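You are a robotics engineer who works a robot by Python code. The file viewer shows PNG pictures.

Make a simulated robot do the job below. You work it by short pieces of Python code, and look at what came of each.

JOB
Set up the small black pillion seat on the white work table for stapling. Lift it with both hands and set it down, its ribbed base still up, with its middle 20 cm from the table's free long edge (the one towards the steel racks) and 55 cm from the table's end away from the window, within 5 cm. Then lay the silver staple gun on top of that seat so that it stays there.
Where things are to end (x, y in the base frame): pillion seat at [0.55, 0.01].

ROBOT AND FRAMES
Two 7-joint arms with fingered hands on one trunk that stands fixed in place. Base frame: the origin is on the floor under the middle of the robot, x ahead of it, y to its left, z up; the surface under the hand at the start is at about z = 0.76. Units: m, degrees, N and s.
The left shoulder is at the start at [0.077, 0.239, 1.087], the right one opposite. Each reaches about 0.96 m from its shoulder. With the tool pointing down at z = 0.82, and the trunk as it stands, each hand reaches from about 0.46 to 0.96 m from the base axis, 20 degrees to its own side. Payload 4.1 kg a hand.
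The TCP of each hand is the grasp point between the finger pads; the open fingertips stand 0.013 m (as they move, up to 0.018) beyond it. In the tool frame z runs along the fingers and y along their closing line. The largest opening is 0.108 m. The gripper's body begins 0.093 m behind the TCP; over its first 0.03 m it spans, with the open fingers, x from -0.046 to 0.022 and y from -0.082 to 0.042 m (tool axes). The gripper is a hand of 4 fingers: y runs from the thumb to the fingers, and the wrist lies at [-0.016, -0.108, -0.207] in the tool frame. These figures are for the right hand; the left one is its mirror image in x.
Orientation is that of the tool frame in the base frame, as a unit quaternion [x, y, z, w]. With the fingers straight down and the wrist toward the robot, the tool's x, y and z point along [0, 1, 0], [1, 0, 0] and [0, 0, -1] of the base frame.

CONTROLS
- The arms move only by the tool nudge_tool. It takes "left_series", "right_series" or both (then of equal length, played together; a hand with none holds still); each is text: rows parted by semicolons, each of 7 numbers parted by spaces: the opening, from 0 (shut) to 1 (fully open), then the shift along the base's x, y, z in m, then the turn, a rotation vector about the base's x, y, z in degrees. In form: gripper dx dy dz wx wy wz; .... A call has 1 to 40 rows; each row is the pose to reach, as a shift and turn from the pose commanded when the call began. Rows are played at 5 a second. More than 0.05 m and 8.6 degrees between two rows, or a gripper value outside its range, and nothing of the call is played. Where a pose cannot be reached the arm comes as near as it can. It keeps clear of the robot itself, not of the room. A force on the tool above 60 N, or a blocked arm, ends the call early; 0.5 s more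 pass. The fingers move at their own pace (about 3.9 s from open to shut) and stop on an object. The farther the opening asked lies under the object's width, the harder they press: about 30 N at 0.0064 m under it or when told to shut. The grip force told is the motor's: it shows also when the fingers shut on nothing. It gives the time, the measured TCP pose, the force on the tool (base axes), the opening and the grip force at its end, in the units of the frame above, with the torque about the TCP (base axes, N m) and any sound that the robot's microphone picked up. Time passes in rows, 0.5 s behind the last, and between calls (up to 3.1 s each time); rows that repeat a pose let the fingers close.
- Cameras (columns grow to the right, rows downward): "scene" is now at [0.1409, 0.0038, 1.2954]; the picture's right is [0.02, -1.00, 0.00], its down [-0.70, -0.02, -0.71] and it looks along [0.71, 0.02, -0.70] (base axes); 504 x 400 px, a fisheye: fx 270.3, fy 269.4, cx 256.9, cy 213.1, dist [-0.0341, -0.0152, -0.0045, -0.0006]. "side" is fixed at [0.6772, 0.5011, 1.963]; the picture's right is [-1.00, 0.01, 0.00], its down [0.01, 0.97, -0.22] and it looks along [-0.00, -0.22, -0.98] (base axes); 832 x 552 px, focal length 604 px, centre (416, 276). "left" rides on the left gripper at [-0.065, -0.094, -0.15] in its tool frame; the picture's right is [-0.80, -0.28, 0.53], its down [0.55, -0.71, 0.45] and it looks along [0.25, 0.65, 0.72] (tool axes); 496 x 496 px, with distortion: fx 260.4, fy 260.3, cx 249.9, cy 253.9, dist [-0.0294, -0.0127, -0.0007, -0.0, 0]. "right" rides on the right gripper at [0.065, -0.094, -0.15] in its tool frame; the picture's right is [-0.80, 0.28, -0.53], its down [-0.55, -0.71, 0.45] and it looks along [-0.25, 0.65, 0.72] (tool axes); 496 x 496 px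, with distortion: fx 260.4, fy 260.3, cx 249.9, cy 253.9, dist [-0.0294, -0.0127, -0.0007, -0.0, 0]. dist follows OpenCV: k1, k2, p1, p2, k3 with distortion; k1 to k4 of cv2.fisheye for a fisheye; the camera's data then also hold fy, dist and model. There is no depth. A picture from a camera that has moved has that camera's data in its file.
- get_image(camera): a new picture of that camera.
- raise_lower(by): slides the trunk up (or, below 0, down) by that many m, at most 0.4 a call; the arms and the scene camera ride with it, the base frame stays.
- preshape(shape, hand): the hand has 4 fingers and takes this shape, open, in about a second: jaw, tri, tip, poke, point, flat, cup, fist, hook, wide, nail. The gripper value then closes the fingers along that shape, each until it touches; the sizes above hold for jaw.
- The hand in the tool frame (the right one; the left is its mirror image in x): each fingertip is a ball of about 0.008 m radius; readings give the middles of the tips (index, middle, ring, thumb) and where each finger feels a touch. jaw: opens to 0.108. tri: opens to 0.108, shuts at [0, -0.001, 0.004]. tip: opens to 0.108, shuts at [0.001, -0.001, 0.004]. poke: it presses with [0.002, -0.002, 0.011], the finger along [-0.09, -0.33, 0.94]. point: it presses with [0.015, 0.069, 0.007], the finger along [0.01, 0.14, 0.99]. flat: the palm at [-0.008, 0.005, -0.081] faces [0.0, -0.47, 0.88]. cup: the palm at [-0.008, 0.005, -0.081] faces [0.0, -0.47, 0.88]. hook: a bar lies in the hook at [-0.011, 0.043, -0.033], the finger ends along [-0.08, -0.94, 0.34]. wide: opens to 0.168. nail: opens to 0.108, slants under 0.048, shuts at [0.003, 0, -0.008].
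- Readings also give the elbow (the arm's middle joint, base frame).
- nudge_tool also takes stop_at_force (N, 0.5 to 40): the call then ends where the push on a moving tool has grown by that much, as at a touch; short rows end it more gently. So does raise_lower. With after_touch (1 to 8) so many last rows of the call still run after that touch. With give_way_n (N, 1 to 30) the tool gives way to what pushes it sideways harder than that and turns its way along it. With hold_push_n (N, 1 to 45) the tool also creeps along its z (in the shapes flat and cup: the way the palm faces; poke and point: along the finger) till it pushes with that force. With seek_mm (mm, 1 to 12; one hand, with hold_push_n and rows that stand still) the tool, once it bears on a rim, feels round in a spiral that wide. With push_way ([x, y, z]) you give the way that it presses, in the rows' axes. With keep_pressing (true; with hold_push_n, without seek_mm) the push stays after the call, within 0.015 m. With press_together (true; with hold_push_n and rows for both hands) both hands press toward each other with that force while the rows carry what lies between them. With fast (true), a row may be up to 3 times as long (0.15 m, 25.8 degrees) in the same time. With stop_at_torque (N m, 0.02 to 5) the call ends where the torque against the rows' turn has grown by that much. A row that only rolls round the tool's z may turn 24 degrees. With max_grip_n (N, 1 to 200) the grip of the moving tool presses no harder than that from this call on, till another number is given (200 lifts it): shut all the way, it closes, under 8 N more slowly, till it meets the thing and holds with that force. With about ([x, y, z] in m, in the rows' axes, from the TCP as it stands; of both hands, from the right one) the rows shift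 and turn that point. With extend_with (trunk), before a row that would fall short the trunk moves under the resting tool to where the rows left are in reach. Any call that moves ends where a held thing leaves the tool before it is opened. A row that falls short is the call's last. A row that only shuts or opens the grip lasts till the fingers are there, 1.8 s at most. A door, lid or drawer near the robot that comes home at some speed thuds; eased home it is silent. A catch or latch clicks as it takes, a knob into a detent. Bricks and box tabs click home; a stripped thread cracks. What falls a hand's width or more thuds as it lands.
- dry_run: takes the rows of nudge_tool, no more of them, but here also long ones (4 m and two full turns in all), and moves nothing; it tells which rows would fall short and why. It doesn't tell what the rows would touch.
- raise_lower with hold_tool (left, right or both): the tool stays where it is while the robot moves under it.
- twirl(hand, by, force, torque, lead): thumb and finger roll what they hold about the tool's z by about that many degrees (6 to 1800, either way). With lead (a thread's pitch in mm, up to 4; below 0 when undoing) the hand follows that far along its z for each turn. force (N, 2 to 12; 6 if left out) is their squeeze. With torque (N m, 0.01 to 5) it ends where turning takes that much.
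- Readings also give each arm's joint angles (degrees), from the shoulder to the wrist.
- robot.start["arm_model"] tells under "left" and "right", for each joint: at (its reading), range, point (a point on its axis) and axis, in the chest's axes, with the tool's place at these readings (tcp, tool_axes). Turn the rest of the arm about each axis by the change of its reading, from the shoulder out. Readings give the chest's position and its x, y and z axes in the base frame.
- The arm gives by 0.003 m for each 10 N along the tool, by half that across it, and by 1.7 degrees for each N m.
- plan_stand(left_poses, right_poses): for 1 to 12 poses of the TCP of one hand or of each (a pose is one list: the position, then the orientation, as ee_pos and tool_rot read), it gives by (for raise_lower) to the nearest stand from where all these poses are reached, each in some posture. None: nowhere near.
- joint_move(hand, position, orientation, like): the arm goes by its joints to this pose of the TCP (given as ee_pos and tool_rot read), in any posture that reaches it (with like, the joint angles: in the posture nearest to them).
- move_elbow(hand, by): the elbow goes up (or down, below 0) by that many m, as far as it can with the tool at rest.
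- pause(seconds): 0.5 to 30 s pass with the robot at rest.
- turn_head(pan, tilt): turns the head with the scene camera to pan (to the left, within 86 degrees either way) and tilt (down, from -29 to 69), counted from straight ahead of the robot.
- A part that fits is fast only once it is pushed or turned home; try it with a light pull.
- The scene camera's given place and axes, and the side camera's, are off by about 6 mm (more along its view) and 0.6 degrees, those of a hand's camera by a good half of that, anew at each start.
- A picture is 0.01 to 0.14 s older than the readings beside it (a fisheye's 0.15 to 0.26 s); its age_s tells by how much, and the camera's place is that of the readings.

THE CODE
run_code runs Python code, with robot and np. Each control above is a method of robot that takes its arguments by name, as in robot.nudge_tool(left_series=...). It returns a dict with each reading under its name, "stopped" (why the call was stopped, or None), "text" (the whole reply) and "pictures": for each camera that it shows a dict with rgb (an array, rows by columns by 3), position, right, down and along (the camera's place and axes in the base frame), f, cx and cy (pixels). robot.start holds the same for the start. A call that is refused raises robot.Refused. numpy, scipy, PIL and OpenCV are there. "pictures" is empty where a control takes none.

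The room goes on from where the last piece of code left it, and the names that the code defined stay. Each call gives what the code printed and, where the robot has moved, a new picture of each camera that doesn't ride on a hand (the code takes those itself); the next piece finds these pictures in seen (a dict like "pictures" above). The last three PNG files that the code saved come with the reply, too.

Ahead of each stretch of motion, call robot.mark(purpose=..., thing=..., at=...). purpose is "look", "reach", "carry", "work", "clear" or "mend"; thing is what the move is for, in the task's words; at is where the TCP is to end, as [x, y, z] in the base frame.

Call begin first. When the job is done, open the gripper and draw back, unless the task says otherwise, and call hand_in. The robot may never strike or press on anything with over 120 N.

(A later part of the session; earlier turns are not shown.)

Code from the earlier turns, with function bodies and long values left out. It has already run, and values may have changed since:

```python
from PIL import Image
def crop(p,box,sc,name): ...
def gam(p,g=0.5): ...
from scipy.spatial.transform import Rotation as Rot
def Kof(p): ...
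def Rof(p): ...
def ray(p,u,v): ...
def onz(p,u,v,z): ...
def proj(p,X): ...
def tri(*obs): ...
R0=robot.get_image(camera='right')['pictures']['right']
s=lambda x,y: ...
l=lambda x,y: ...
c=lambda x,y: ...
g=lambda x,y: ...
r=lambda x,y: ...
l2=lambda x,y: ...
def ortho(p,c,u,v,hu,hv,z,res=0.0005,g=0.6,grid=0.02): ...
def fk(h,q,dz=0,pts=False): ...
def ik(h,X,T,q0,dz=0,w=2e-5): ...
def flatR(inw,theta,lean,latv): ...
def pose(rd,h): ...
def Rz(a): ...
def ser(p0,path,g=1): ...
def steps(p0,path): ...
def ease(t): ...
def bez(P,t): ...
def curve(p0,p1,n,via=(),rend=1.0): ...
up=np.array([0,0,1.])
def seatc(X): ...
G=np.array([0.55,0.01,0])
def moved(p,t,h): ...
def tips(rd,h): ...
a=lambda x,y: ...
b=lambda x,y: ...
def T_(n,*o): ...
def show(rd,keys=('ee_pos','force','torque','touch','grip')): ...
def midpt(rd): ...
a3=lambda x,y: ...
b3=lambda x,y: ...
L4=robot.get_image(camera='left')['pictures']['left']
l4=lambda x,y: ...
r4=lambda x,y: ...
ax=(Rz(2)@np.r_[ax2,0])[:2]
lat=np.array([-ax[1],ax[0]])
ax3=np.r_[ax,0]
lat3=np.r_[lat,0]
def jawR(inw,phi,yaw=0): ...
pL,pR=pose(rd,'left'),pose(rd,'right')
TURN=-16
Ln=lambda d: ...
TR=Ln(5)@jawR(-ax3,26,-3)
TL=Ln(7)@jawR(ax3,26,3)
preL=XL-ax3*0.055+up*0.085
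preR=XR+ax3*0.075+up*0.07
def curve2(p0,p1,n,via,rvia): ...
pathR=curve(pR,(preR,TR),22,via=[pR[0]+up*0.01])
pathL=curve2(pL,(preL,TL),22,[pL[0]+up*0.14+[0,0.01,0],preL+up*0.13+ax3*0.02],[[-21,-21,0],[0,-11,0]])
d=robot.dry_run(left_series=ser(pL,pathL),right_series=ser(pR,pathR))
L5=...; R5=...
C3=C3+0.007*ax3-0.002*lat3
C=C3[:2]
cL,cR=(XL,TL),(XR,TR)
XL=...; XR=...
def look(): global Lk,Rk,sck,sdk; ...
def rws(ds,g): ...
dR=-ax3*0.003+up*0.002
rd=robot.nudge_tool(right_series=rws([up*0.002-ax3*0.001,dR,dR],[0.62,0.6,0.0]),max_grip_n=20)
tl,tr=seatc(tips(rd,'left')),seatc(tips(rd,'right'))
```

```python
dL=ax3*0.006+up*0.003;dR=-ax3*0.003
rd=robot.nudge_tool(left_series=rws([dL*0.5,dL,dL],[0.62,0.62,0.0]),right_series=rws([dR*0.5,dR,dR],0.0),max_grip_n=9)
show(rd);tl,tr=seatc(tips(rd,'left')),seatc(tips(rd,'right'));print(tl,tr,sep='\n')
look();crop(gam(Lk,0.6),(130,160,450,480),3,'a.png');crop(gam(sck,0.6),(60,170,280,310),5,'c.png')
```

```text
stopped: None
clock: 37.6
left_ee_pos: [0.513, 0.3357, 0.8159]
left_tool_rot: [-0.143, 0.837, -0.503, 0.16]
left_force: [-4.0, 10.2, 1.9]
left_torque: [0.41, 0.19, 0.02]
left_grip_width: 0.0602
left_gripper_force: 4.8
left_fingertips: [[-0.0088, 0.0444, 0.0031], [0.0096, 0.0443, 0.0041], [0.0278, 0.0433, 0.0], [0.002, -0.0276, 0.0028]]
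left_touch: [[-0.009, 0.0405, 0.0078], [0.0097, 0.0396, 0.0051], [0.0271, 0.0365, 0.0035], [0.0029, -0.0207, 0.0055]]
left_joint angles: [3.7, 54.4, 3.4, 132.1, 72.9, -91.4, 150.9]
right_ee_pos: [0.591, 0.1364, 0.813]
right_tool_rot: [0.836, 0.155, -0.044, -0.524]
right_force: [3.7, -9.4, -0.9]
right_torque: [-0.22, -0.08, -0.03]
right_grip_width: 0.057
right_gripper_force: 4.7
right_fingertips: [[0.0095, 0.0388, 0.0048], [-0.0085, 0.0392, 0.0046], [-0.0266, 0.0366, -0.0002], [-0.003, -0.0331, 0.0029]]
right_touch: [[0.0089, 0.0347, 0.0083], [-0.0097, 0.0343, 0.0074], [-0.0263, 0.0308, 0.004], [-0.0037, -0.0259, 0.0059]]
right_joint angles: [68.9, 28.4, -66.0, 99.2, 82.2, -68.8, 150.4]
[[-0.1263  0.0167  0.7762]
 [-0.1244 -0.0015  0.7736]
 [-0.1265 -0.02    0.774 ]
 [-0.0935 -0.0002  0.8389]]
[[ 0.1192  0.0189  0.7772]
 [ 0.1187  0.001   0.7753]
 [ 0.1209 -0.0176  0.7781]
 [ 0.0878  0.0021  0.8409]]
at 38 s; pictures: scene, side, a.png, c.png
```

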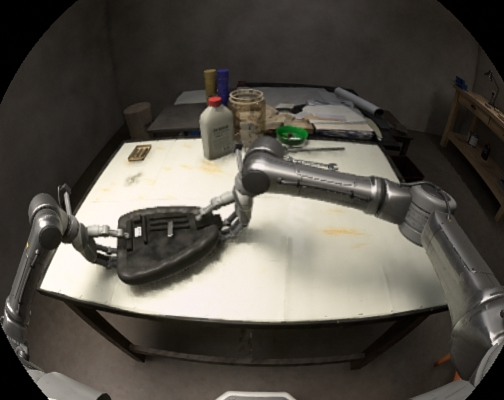

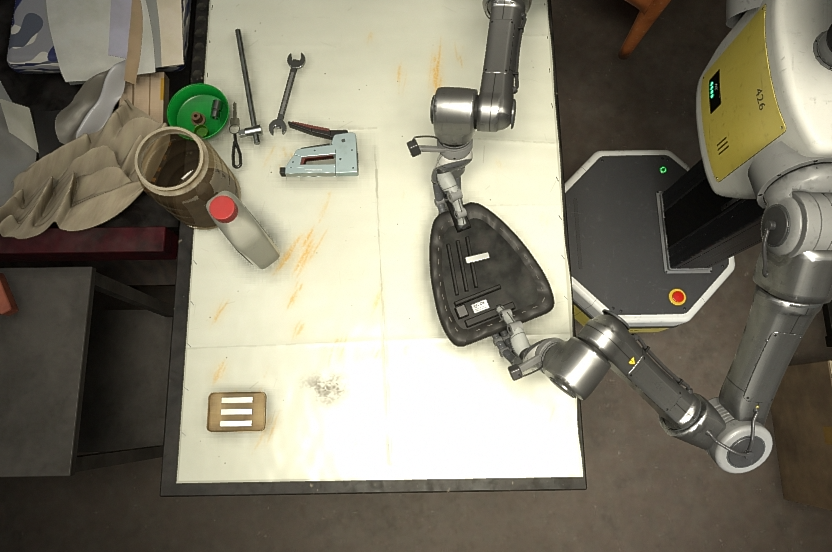

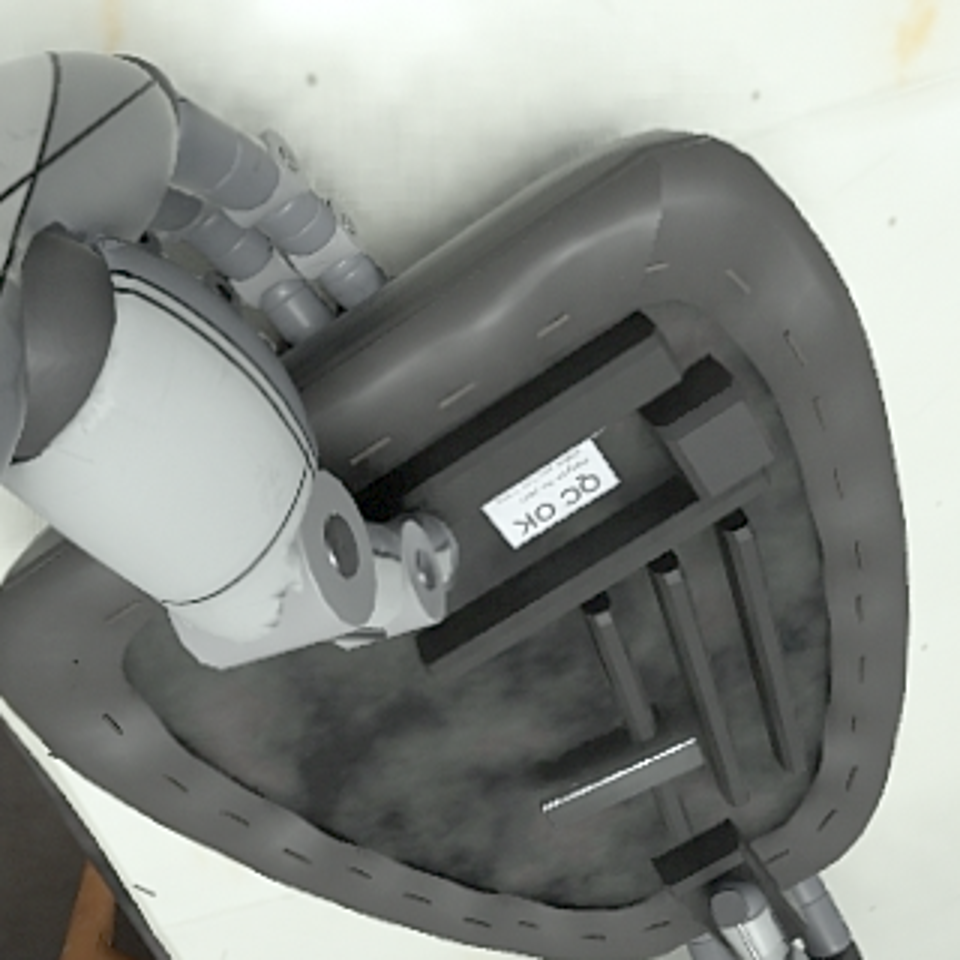

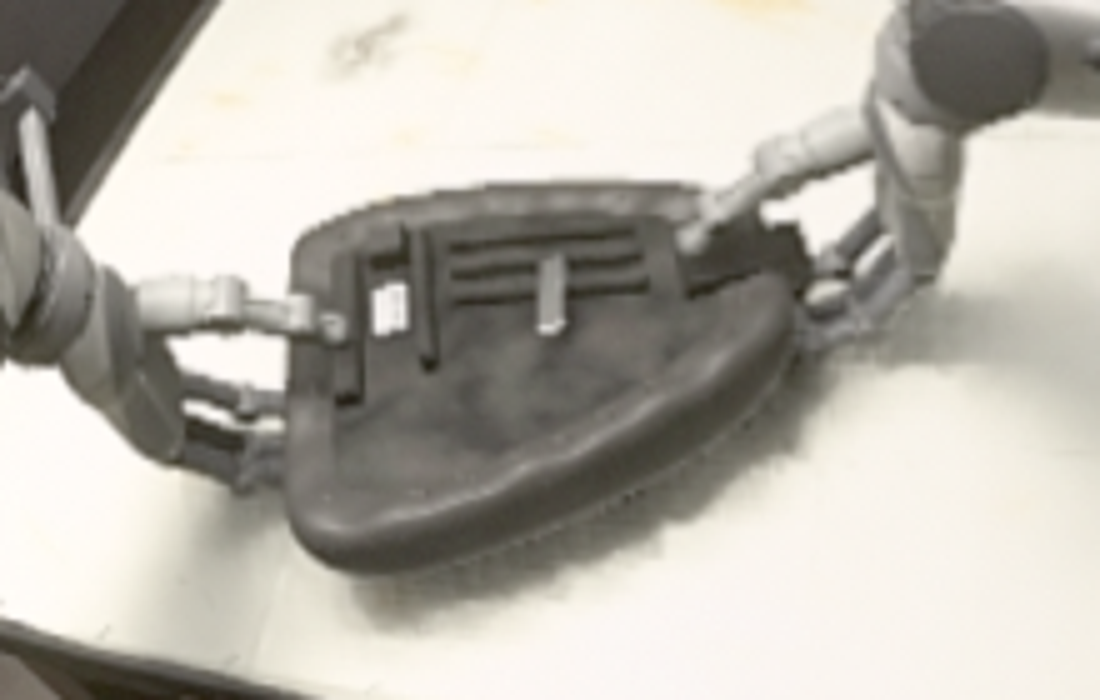

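```python
Cn=C3+0.005*ax3
robot.mark(purpose='carry',thing='pillion seat',at=moved(pose(rd,'right'),1,0)[0].round(3).tolist())
zs=[0.055*ease(k/8) for k in range(0,9)]
rd=robot.nudge_tool(left_series=rws([ax3*0.002+up*z for z in zs],0),right_series=rws([-ax3*0.002+up*z for z in zs],0))
show(rd);tl,tr=seatc(tips(rd,'left')),seatc(tips(rd,'right'));print(tl,tr,sep='\n')
look();crop(gam(Lk,0.6),(130,160,450,480),3,'a.png');crop(gam(Rk,0.6),(50,160,370,480),3,'b.png');crop(gam(sck,0.6),(60,150,280,310),5,'c.png')
pL,pR=pose(rd,'left'),pose(rd,'right')
def mv(p,t,h): return (Cn+(G-Cn)*t+Rz(TURN*t)@(p[0]-Cn)+up*h,Rz(TURN*t)@p[1])
prof=[(ease(k/22),-0.043*ease((k-8)/16)) for k in range(1,25)]
sL=ser(pL,[mv(pL,*k) for k in prof],0);sR=ser(pR,[mv(pR,*k) for k in prof],0)
print(robot.dry_run(left_series=sL,right_series=sR)['text'])
```

```text
stopped: None
clock: 39.9
left_ee_pos: [0.515, 0.3357, 0.8694]
left_tool_rot: [-0.144, 0.837, -0.504, 0.159]
left_force: [-3.7, 11.0, -4.3]
left_torque: [0.38, 0.1, 0.05]
left_grip_width: 0.0624
left_gripper_force: 4.9
left_fingertips: [[-0.0093, 0.0475, 0.0039], [0.0098, 0.0469, 0.0043], [0.0283, 0.0443, 0.0007], [0.0017, -0.0265, 0.0021]]
left_touch: [[-0.0092, 0.0432, 0.009], [0.0088, 0.0412, 0.0062], [0.0272, 0.039, 0.0024], [0.0028, -0.0195, 0.0059]]
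left_joint angles: [7.7, 58.1, 7.3, 134.0, 80.0, -95.0, 155.7]
right_ee_pos: [0.5909, 0.1377, 0.8659]
right_tool_rot: [0.837, 0.154, -0.044, -0.524]
right_force: [5.2, -11.8, -2.5]
right_torque: [-0.37, -0.1, -0.01]
right_grip_width: 0.0578
right_gripper_force: 4.8
right_fingertips: [[0.0087, 0.0404, 0.0042], [-0.0088, 0.0407, 0.004], [-0.026, 0.0377, -0.0004], [-0.003, -0.0331, 0.0029]]
right_touch: [[0.009, 0.0353, 0.0083], [-0.0089, 0.0337, 0.0057], [-0.027, 0.0327, 0.0045], [-0.0041, -0.0259, 0.0057]]
right_joint angles: [72.7, 29.6, -62.7, 101.1, 85.9, -72.6, 152.7]
[[-0.1263  0.0193  0.8266]
 [-0.1246  0.0003  0.8246]
 [-0.1256 -0.0186  0.8263]
 [-0.0939  0.002   0.8918]]
[[ 0.1192  0.0184  0.8288]
 [ 0.1186  0.001   0.8271]
 [ 0.1203 -0.0167  0.8302]
 [ 0.0865  0.0025  0.8938]]
every row is in reach
left fingertips at the last pose, as now bent (base frame): [[0.56, 0.136, 0.785], [0.541, 0.134, 0.782], [0.523, 0.134, 0.784], [0.545, 0.104, 0.85]]
right fingertips at the last pose, as now bent (base frame): [[0.576, -0.096, 0.788], [0.558, -0.097, 0.787], [0.54, -0.1, 0.789], [0.557, -0.066, 0.853]]
at 40 s; pictures: scene, side, a.png, b.png, c.png
```

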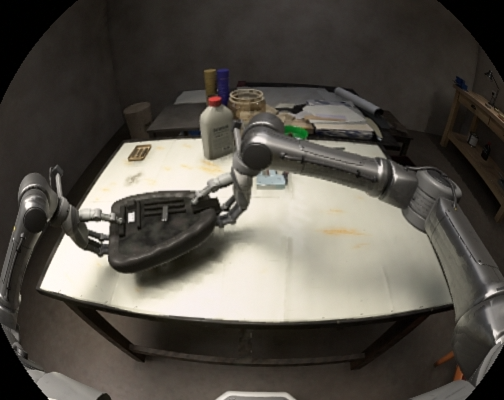

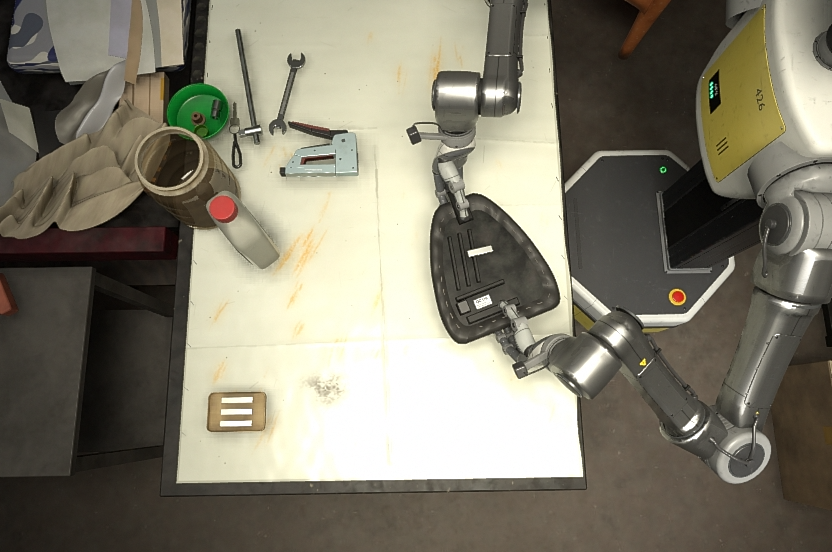

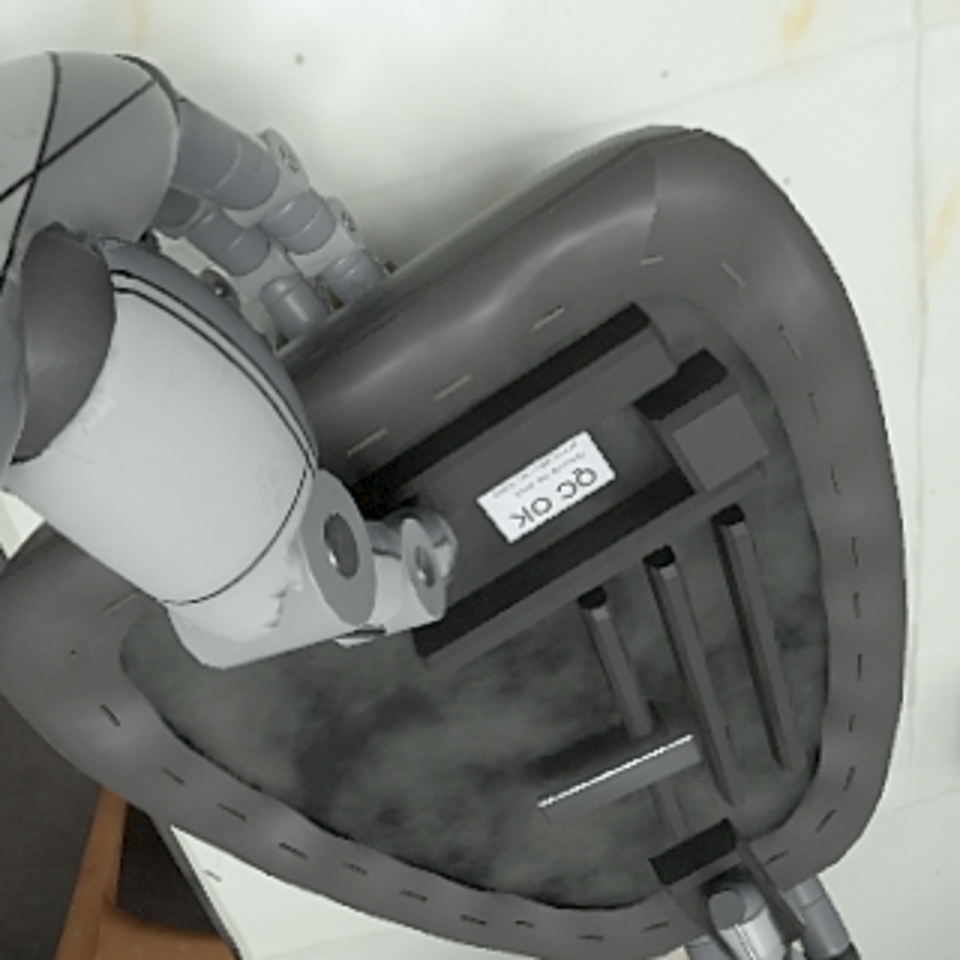

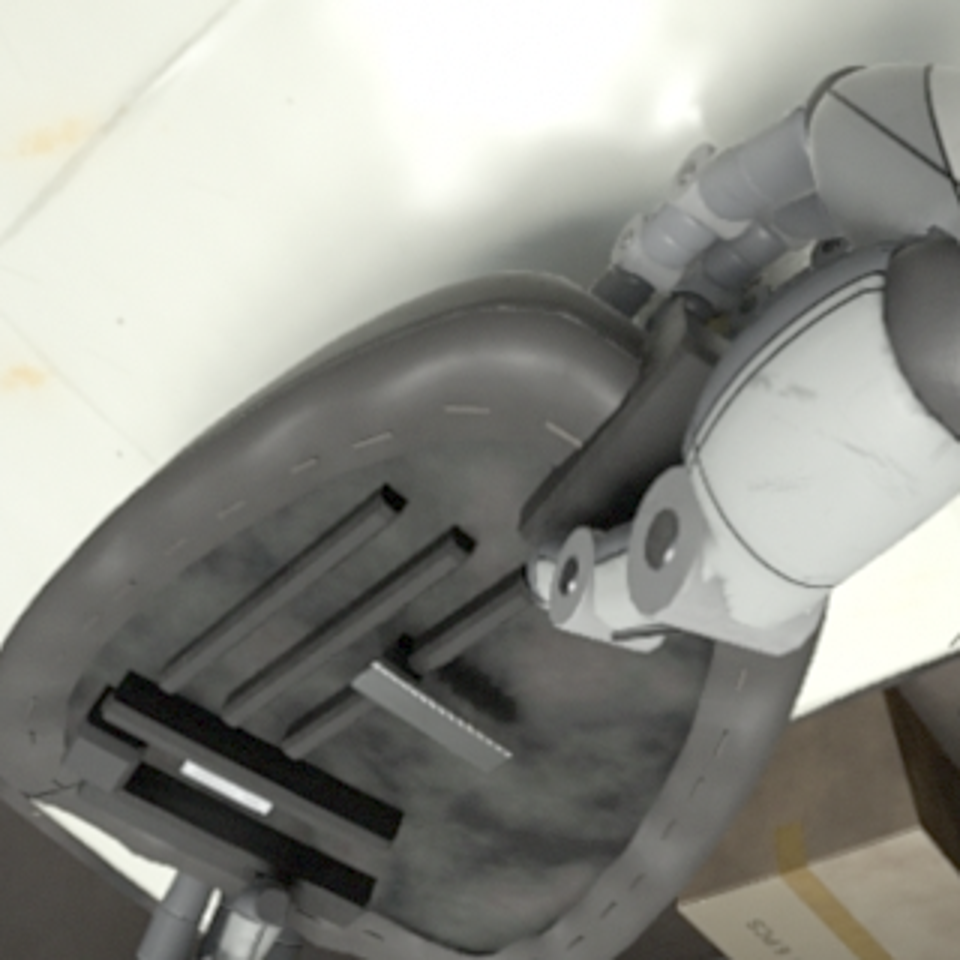

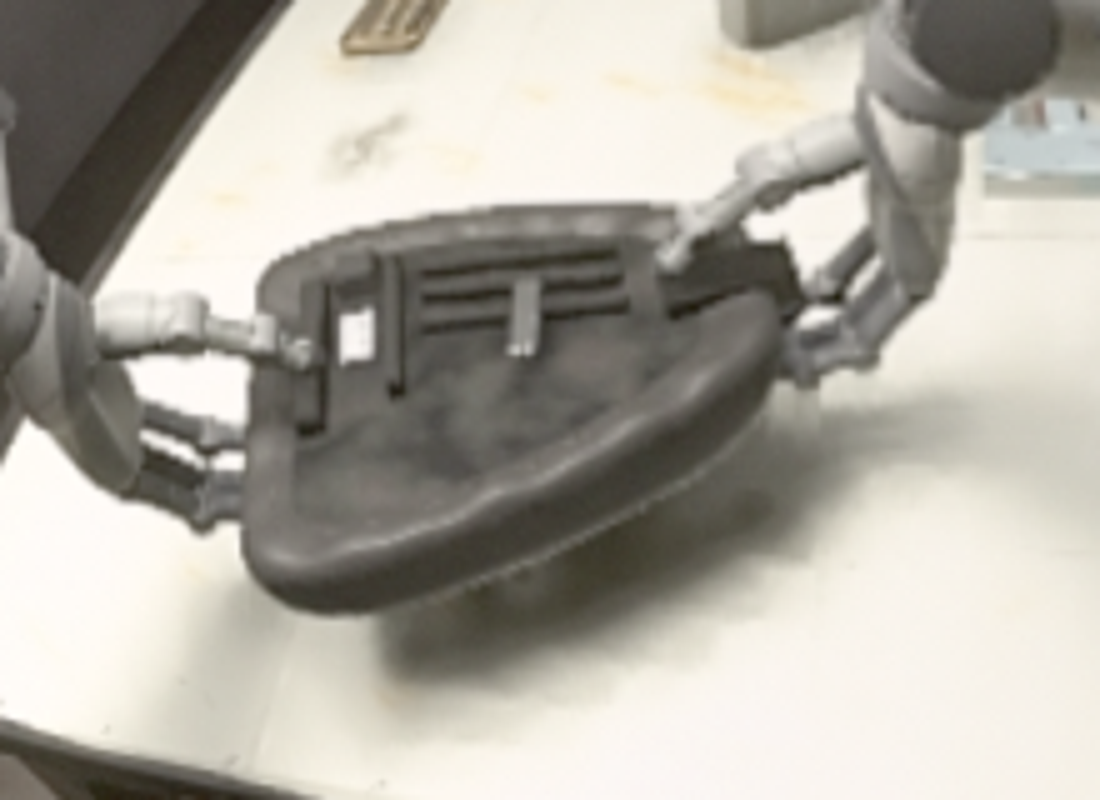

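```python
prof=[(ease(k/23),-0.052*ease((k-10)/17)) for k in range(1,28)]
sL=ser(pL,[mv((pL[0]+ax3*0.001,pL[1]),*k) for k in prof],0);sR=ser(pR,[mv((pR[0]-ax3*0.001,pR[1]),*k) for k in prof],0)
rd=robot.nudge_tool(left_series=sL,right_series=sR)
show(rd);print(tips(rd,'left'),tips(rd,'right'),rd['left_elbow'],sep='\n')
look();crop(gam(Lk,0.7),(0,0,496,496),2,'a.png');crop(gam(Rk,0.7),(0,0,496,496),2,'b.png');crop(gam(sck,0.6),(150,150,370,310),5,'c.png')
```

```text
stopped: None
clock: 45.8
left_ee_pos: [0.5472, 0.1217, 0.8179]
left_tool_rot: [-0.028, 0.85, -0.518, 0.087]
left_force: [-1.7, 11.7, -2.8]
left_torque: [0.49, 0.01, 0.0]
left_grip_width: 0.0623
left_gripper_force: 4.7
left_fingertips: [[-0.0093, 0.0475, 0.0039], [0.0092, 0.0475, 0.0036], [0.0277, 0.0453, 0.0006], [0.0017, -0.0254, 0.0023]]
left_touch: [[-0.0091, 0.0426, 0.0077], [0.0095, 0.0421, 0.0063], [0.0264, 0.0396, 0.0014], [0.0025, -0.0188, 0.0053]]
left_joint angles: [28.2, 41.5, -25.4, 130.9, 64.4, -95.0, 160.2]
right_ee_pos: [0.5634, -0.0892, 0.8138]
right_tool_rot: [0.85, 0.034, 0.029, -0.525]
right_force: [1.5, -13.3, -2.4]
right_torque: [-0.35, -0.06, -0.04]
right_grip_width: 0.0583
right_gripper_force: 5.1
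right_fingertips: [[0.0087, 0.0404, 0.0042], [-0.0088, 0.0407, 0.004], [-0.026, 0.0377, -0.0004], [-0.0031, -0.0323, 0.0032]]
right_touch: [[0.0089, 0.0361, 0.0071], [-0.0094, 0.035, 0.0066], [-0.0268, 0.0321, 0.0038], [-0.0031, -0.0258, 0.0058]]
right_joint angles: [54.0, 59.6, -58.9, 124.2, 80.4, -65.3, 158.8]
[[0.5591 0.1415 0.7752]
 [0.5408 0.1392 0.7731]
 [0.522  0.1383 0.7742]
 [0.5449 0.1077 0.8392]]
[[ 0.5757 -0.1032  0.7767]
 [ 0.5583 -0.104   0.775 ]
 [ 0.5408 -0.1071  0.7782]
 [ 0.5575 -0.072   0.8409]]
[0.2735, 0.4645, 0.8451]
at 46 s; pictures: scene, side, a.png, b.png, c.png
```

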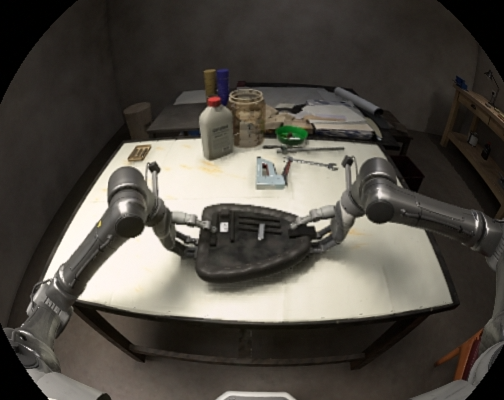

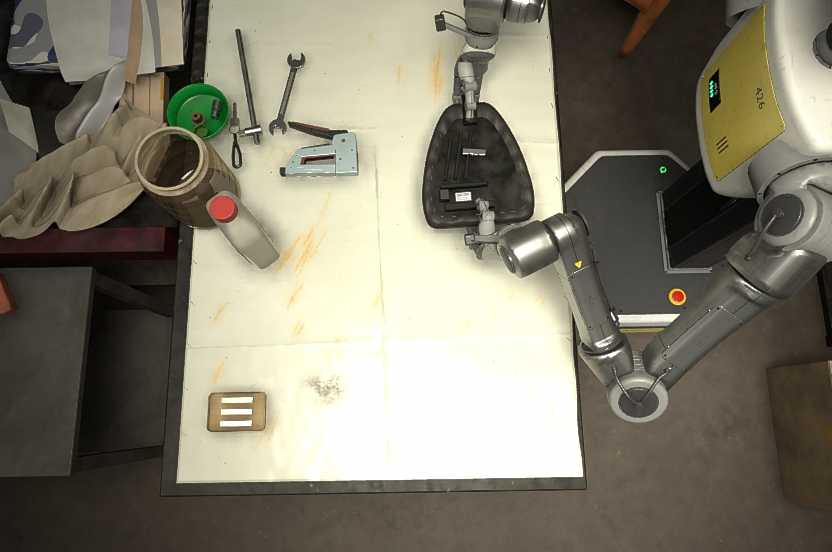

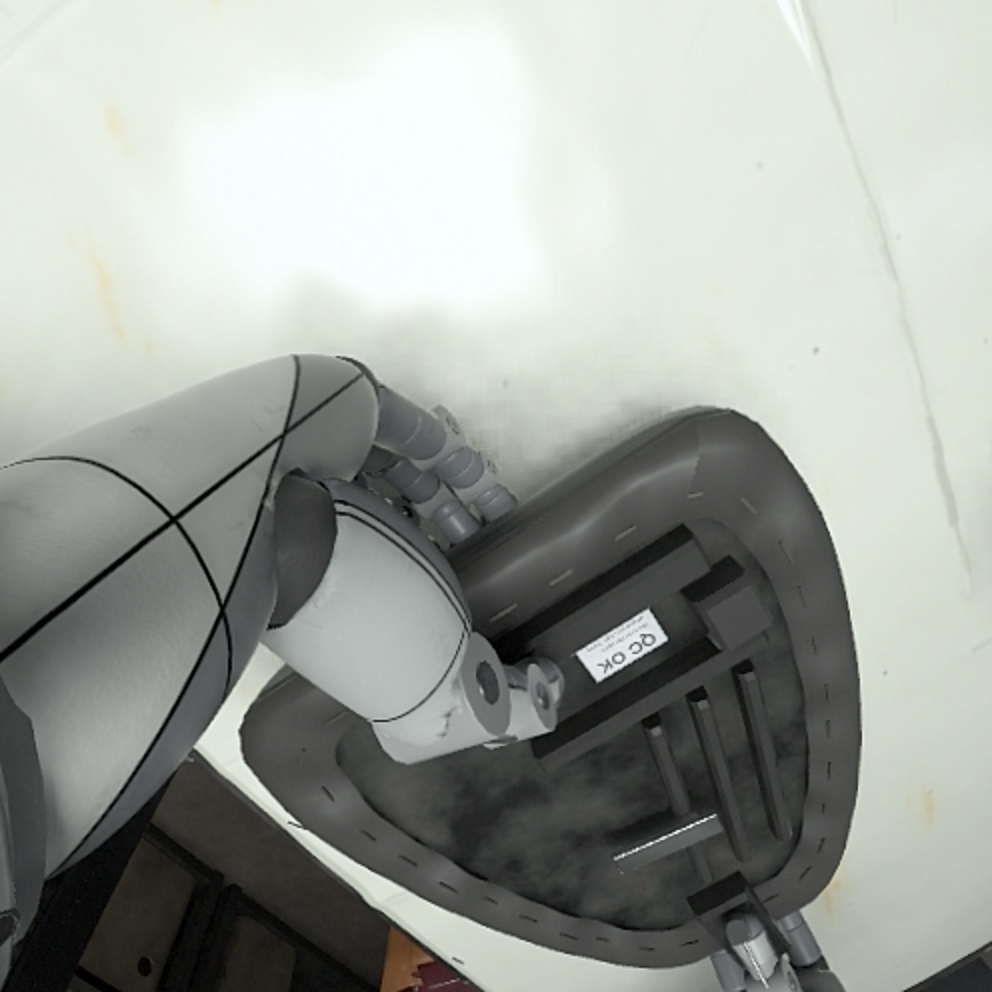

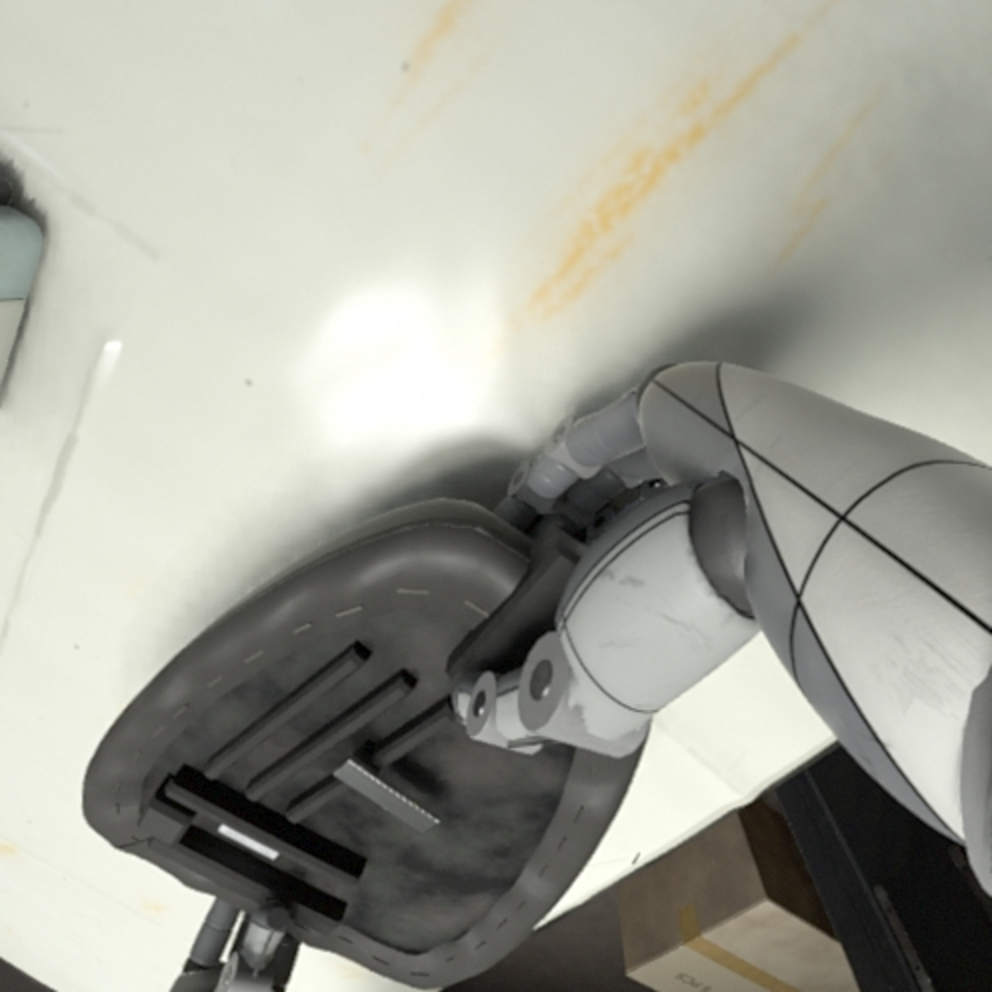

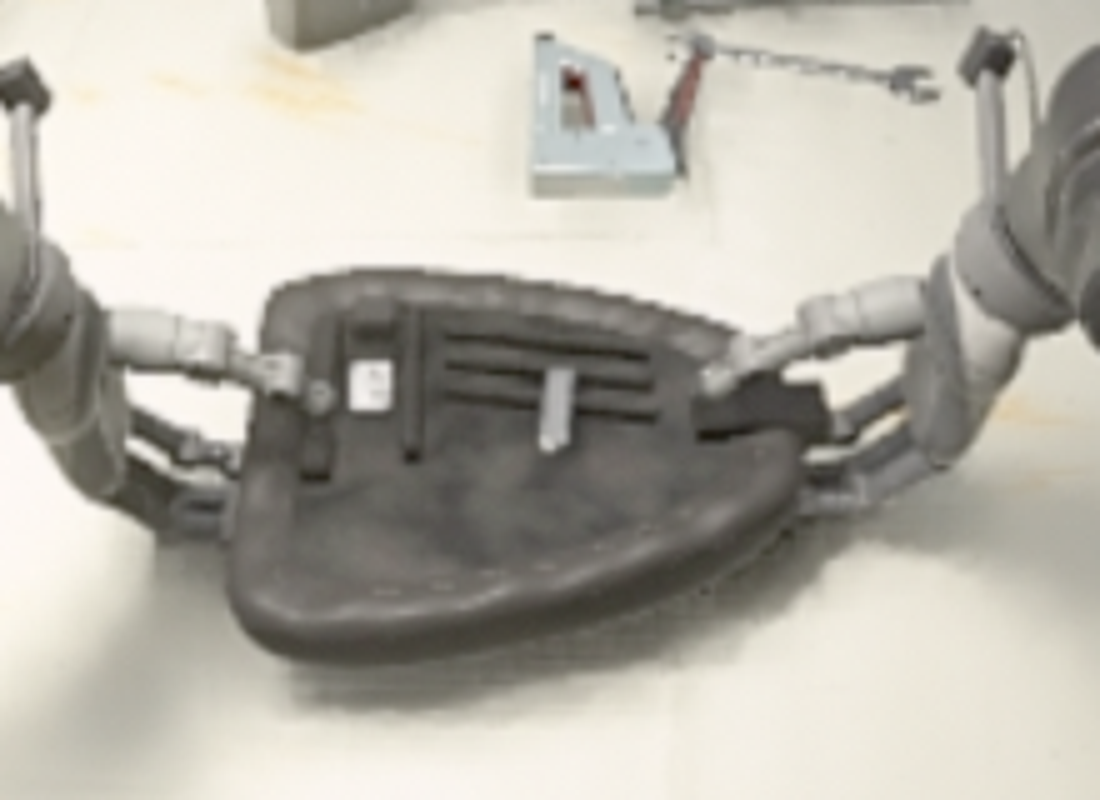

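```python
Gc=np.array([0.86,-0.03])
ims=[ortho(p,Gc,[1,0],[0,1],0.12,0.1,0.787,res=0.0005,g=1.0,grid=0.02) for p in (sdk,R0,L4,R5,L5,sck)]
Image.fromarray(np.vstack([np.hstack(ims[:3]),np.hstack(ims[3:])])).save('a.png')
l5=lambda x,y:(L5,x/2-.5,y/2-.5); r5=lambda x,y:(R5,x/2-.5,y/2-.5)
print('rivet',tri(r(314,514),l4(847,218),r5(410,69),l5(912,789)),tri(r(314,514),r5(410,69)))
print('pivot',tri(r(390,535),l4(881,301),l5(930,822)))
print('table dot',tri(r(331,683),l4(703,419),r5(696,179),(Rk,248/2-.5,382/2-.5)))
crop(L4,(380,30,496,190),6,'b.png');crop(R0,(135,185,255,300),8,'c.png')
```

```text
rivet (array([0.8028, 0.0076, 0.7786]), [0.0021, 0.0046, 0.0043, 0.0021]) (array([0.7858, 0.0054, 0.812 ]), [0.0011, 0.0011])
pivot (array([ 0.8276, -0.0535,  0.779 ]), [0.0008, 0.0009, 0.0004])
table dot (array([ 0.6998, -0.0742,  0.7551]), [0.0028, 0.0024, 0.0034, 0.0018])
at 46 s; pictures: a.png, b.png, c.png
```

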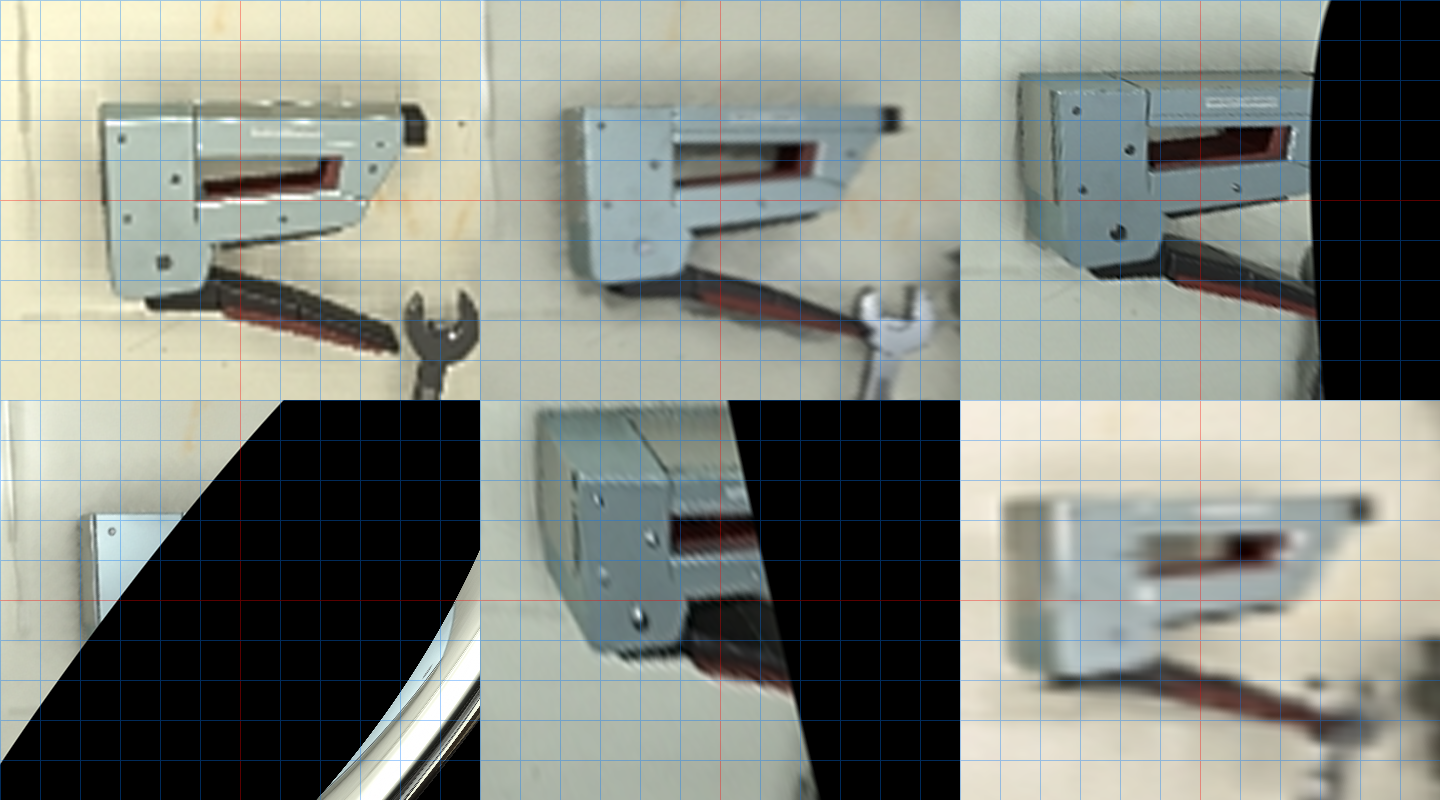

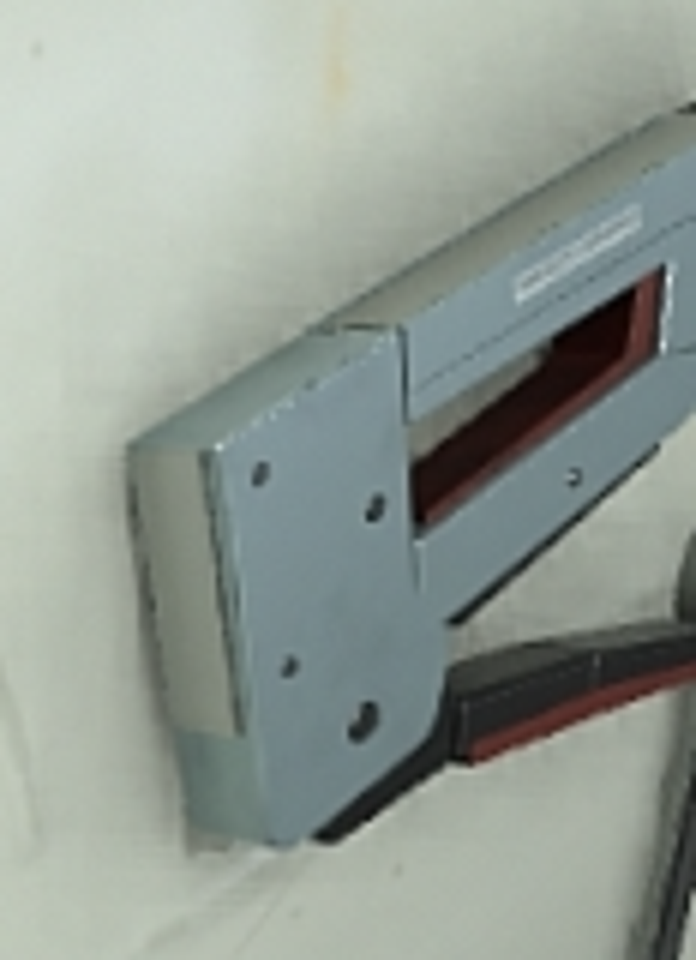

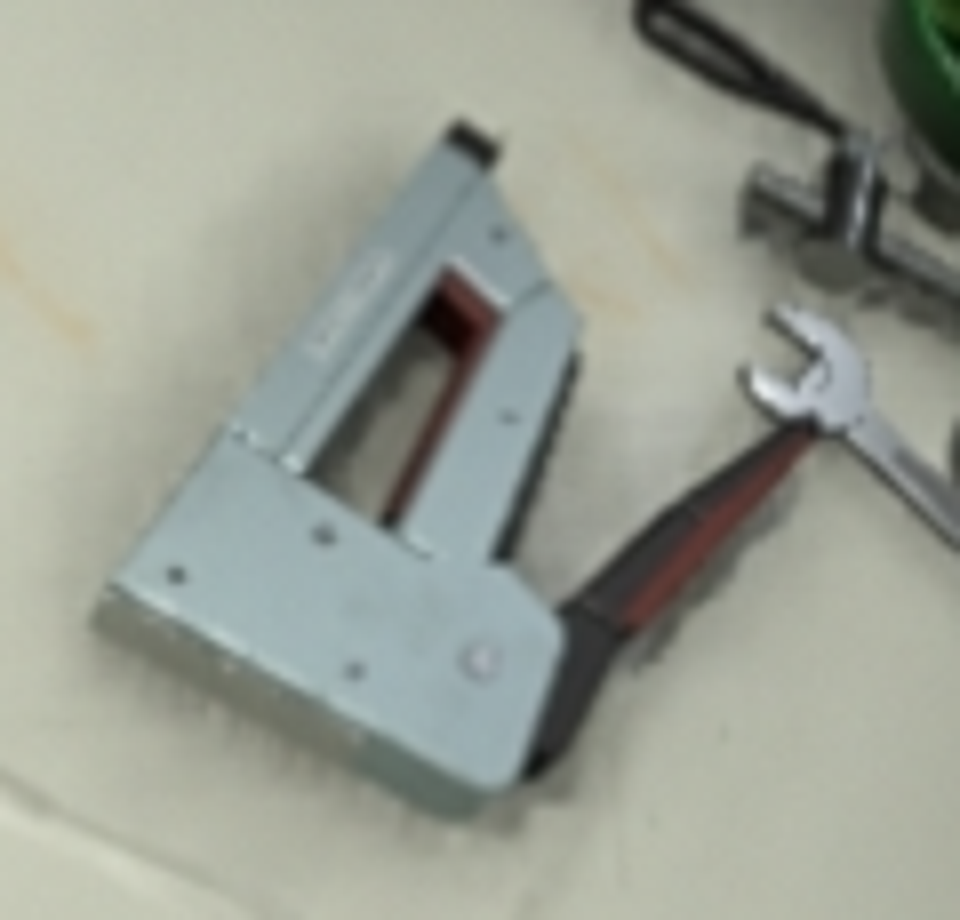

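```python
T0=np.array([[0,1,0],[1,0,0],[0,0,-1.]]).T
def gunR(psi,lean): 
    T=Rz(psi)@T0; return Rot.from_rotvec(-T[:,1]*np.radians(lean)).as_matrix()@T
pL,pR=pose(rd,'left'),pose(rd,'right')
for psi,le in[(82,0),(82,6),(82,10),(82,14),(82,18),(72,6),(72,10)]:
    T=gunR(psi,le);X=np.array([0.835,-0.031,0.774])
    out=[]
    for dz in(0,-0.08):
        q,e=ik('right',X,T,np.array([75,30,-50,50,70,-60,80.]),dz);out.append((q.round(0),round(e,4)))
    pp=[(pR[0]+[0,-0.06,0.02],pR[1]),(X+[-0.02,0,0.08],T),(X,T)]
    print(psi,le,T[:,2],out,robot.dry_run(right_series=ser(pR,pp))['text'].split('\n')[0])
```

```text
82 0 [ 0.  0. -1.] [(array([ 80.,  11., -44.,  21.,  91., -68., -67.]), np.float64(0.0217)), (array([ 85.,  12., -42.,  21.,  91., -74., -63.]), np.float64(0.0157))] right hand would fall short: row 2, 3 (row 2: the arm is stretched; short by 0.004 m and 2.0 degrees; no clear posture reaches the last pose from here; it does with the tool turned by [-4.0, -30.0, 0.0] degrees about the base axes; with extend_with the robot looks for a place from which the rows are in reach)
82 6 [ 0.1035 -0.0145 -0.9945] [(array([ 80.,  10., -45.,  21.,  90., -65., -69.]), np.float64(0.0081)), (array([ 85.,  12., -43.,  22.,  90., -72., -66.]), np.float64(0.002))] right hand would fall short: row 3 (row 3: the arm is stretched; short by 0.02 m and 0.0 degrees; the last pose is in reach with the trunk moved by -0.1 m; with extend_with the robot looks for a place from which the rows are in reach)
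82 10 [ 0.172  -0.0242 -0.9848] [(array([ 77.,  13., -45.,  29.,  87., -64., -66.]), np.float64(0.0002)), (array([ 79.,  18., -45.,  41.,  86., -69., -56.]), np.float64(0.0001))] every row is in reach
82 14 [ 0.2396 -0.0337 -0.9703] [(array([ 72.,  18., -50.,  44.,  84., -59., -58.]), np.float64(0.0001)), (array([ 76.,  22., -49.,  51.,  85., -64., -52.]), np.float64(0.0))] every row is in reach
82 18 [ 0.306  -0.043  -0.9511] [(array([ 71.,  21., -54.,  52.,  82., -54., -54.]), np.float64(0.0)), (array([ 75.,  25., -52.,  58.,  83., -60., -48.]), np.float64(0.0))] every row is in reach
72 6 [ 0.0994 -0.0323 -0.9945] [(array([ 75.,  14., -48.,  34.,  85., -61., -51.]), np.float64(0.0001)), (array([ 79.,  19., -48.,  43.,  85., -66., -43.]), np.float64(0.0))] every row is in reach
72 10 [ 0.1651 -0.0537 -0.9848] [(array([ 73.,  19., -53.,  46.,  82., -57., -44.]), np.float64(0.0)), (array([ 77.,  23., -52.,  52.,  83., -62., -38.]), np.float64(0.0))] every row is in reach
at 46 s; pictures: scene, side
```

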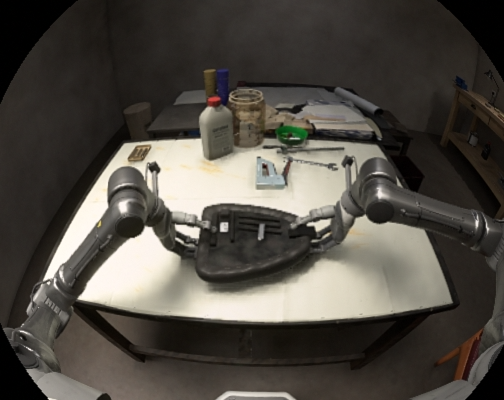

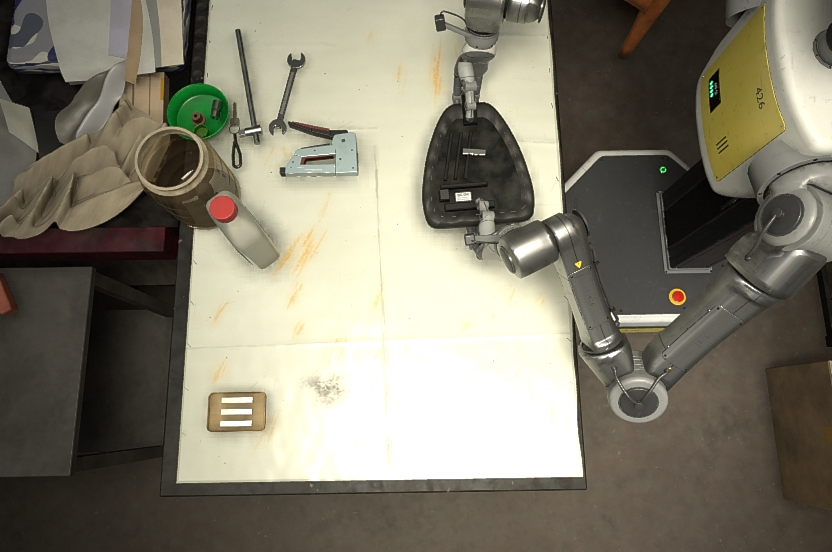

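```python
from scipy.interpolate import PchipInterpolator
ax3=Rz(TURN)@ax3;lat3=Rz(TURN)@lat3;ax,lat=ax3[:2],lat3[:2];C3=np.array([0.55,0.012,0]);C=C3[:2]
TG=gunR(81,11);XG=np.array([0.837,-0.031,0.775]);preG=XG+[-0.012,0,0.065]
N=38
kR=PchipInterpolator([0,1,2,3,5,8,13,24,N],[pR[0],pR[0]-up*.002,pR[0]+ax3*.003-up*.002,pR[0]+ax3*.008,pR[0]+ax3*.026+up*.004,pR[0]+ax3*.066+up*.02,pR[0]+ax3*.11+up*.085+lat3*.02,[0.71,-0.14,0.93],preG])
kL=PchipInterpolator([0,1,2,3,5,8,14,20,N],[pL[0],pL[0]-up*.002,pL[0]-ax3*.003-up*.002,pL[0]-ax3*.008-up*.001,pL[0]-ax3*.026+up*.003,pL[0]-ax3*.066+up*.02,[0.515,0.29,0.90],[0.50,0.34,0.93],[0.50,0.34,0.93]])
w=Rot.from_matrix(TG@pR[1].T).as_rotvec();print(np.degrees(w),np.degrees(np.linalg.norm(w)))
def trap(t,a=0.2):
    t=np.clip(t,0,1);v=1/(1-a)
    return v*t*t/(2*a) if t<a else (1-v*(1-t)**2/(2*a) if t>1-a else v*(t-a/2))
pathR=[(kR(k),Rot.from_rotvec(w*trap((k-9)/(N-9))).as_matrix()@pR[1]) for k in range(1,N+1)]
pathL=[(kL(k),pL[1]) for k in range(1,N+1)]
gs=[0]+[0.64]*8+[1]*(N-9)
print(steps(pR,pathR))
jo=np.array([[0.009,0.07,0.004],[-0.028,0.07,0],[-0.007,-0.065,0.002],[0.065,-0.094,-0.15],[-0.016,-0.108,-0.207]])
q=np.array(rd['right_joint angles'])
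for X,T in pathR[8::3]:
    q,e=ik('right',X,T,q);print((X+jo@T.T).round(2).tolist(),q.round(0))
print(robot.dry_run(left_series=ser(pL,pathL,gs),right_series=ser(pR,pathR,gs))['text'])
```

```text
[-26.3941 -89.9677 146.932 ] 174.29816940957346
(np.float64(0.019746226793245652), np.float64(7.512852129723023))
[[0.59, -0.19, 0.78], [0.55, -0.2, 0.78], [0.56, -0.14, 0.9], [0.63, -0.26, 1.0], [0.54, -0.3, 1.03]] [ 53.  69. -54. 122.  92. -66. 147.]
[[0.61, -0.22, 0.83], [0.57, -0.23, 0.82], [0.57, -0.16, 0.95], [0.64, -0.28, 1.05], [0.56, -0.33, 1.08]] [ 56.  72. -50. 118.  98. -70. 137.]
[[0.64, -0.22, 0.85], [0.61, -0.23, 0.84], [0.57, -0.17, 0.96], [0.65, -0.26, 1.08], [0.59, -0.33, 1.1]] [ 59.  69. -50. 113.  98. -73. 119.]
[[0.69, -0.19, 0.87], [0.67, -0.22, 0.86], [0.59, -0.17, 0.96], [0.67, -0.22, 1.1], [0.62, -0.31, 1.11]] [ 64.  63. -51. 105.  95. -75.  96.]
[[0.74, -0.15, 0.89], [0.73, -0.19, 0.88], [0.62, -0.16, 0.96], [0.68, -0.18, 1.11], [0.66, -0.28, 1.13]] [ 68.  57. -52.  97.  92. -75.  73.]
[[0.77, -0.11, 0.91], [0.78, -0.15, 0.89], [0.65, -0.16, 0.95], [0.68, -0.16, 1.12], [0.69, -0.26, 1.13]] [ 71.  51. -53.  89.  90. -74.  49.]
[[0.79, -0.08, 0.91], [0.81, -0.11, 0.9], [0.68, -0.16, 0.93], [0.68, -0.14, 1.1], [0.72, -0.23, 1.13]] [ 73.  45. -53.  82.  89. -71.  25.]
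[[0.8, -0.04, 0.91], [0.83, -0.06, 0.9], [0.73, -0.15, 0.91], [0.68, -0.14, 1.07], [0.74, -0.2, 1.12]] [ 75.  40. -54.  76.  89. -69.   1.]
[[0.81, -0.01, 0.89], [0.84, -0.02, 0.89], [0.77, -0.14, 0.89], [0.69, -0.13, 1.04], [0.75, -0.18, 1.1]] [ 75.  35. -54.  69.  89. -66. -24.]
[[0.82, 0.02, 0.86], [0.85, 0.01, 0.87], [0.81, -0.11, 0.86], [0.71, -0.12, 1.0], [0.77, -0.15, 1.07]] [ 76.  28. -54.  60.  90. -64. -43.]
every row is in reach
left fingertips at the last pose, as now bent (base frame): [[0.513, 0.354, 0.888], [0.495, 0.351, 0.886], [0.476, 0.351, 0.887], [0.498, 0.322, 0.953]]
right fingertips at the last pose, as now bent (base frame): [[0.823, 0.017, 0.836], [0.841, 0.014, 0.839], [0.857, 0.01, 0.847], [0.824, -0.056, 0.84]]
at 46 s; pictures: scene, side
```

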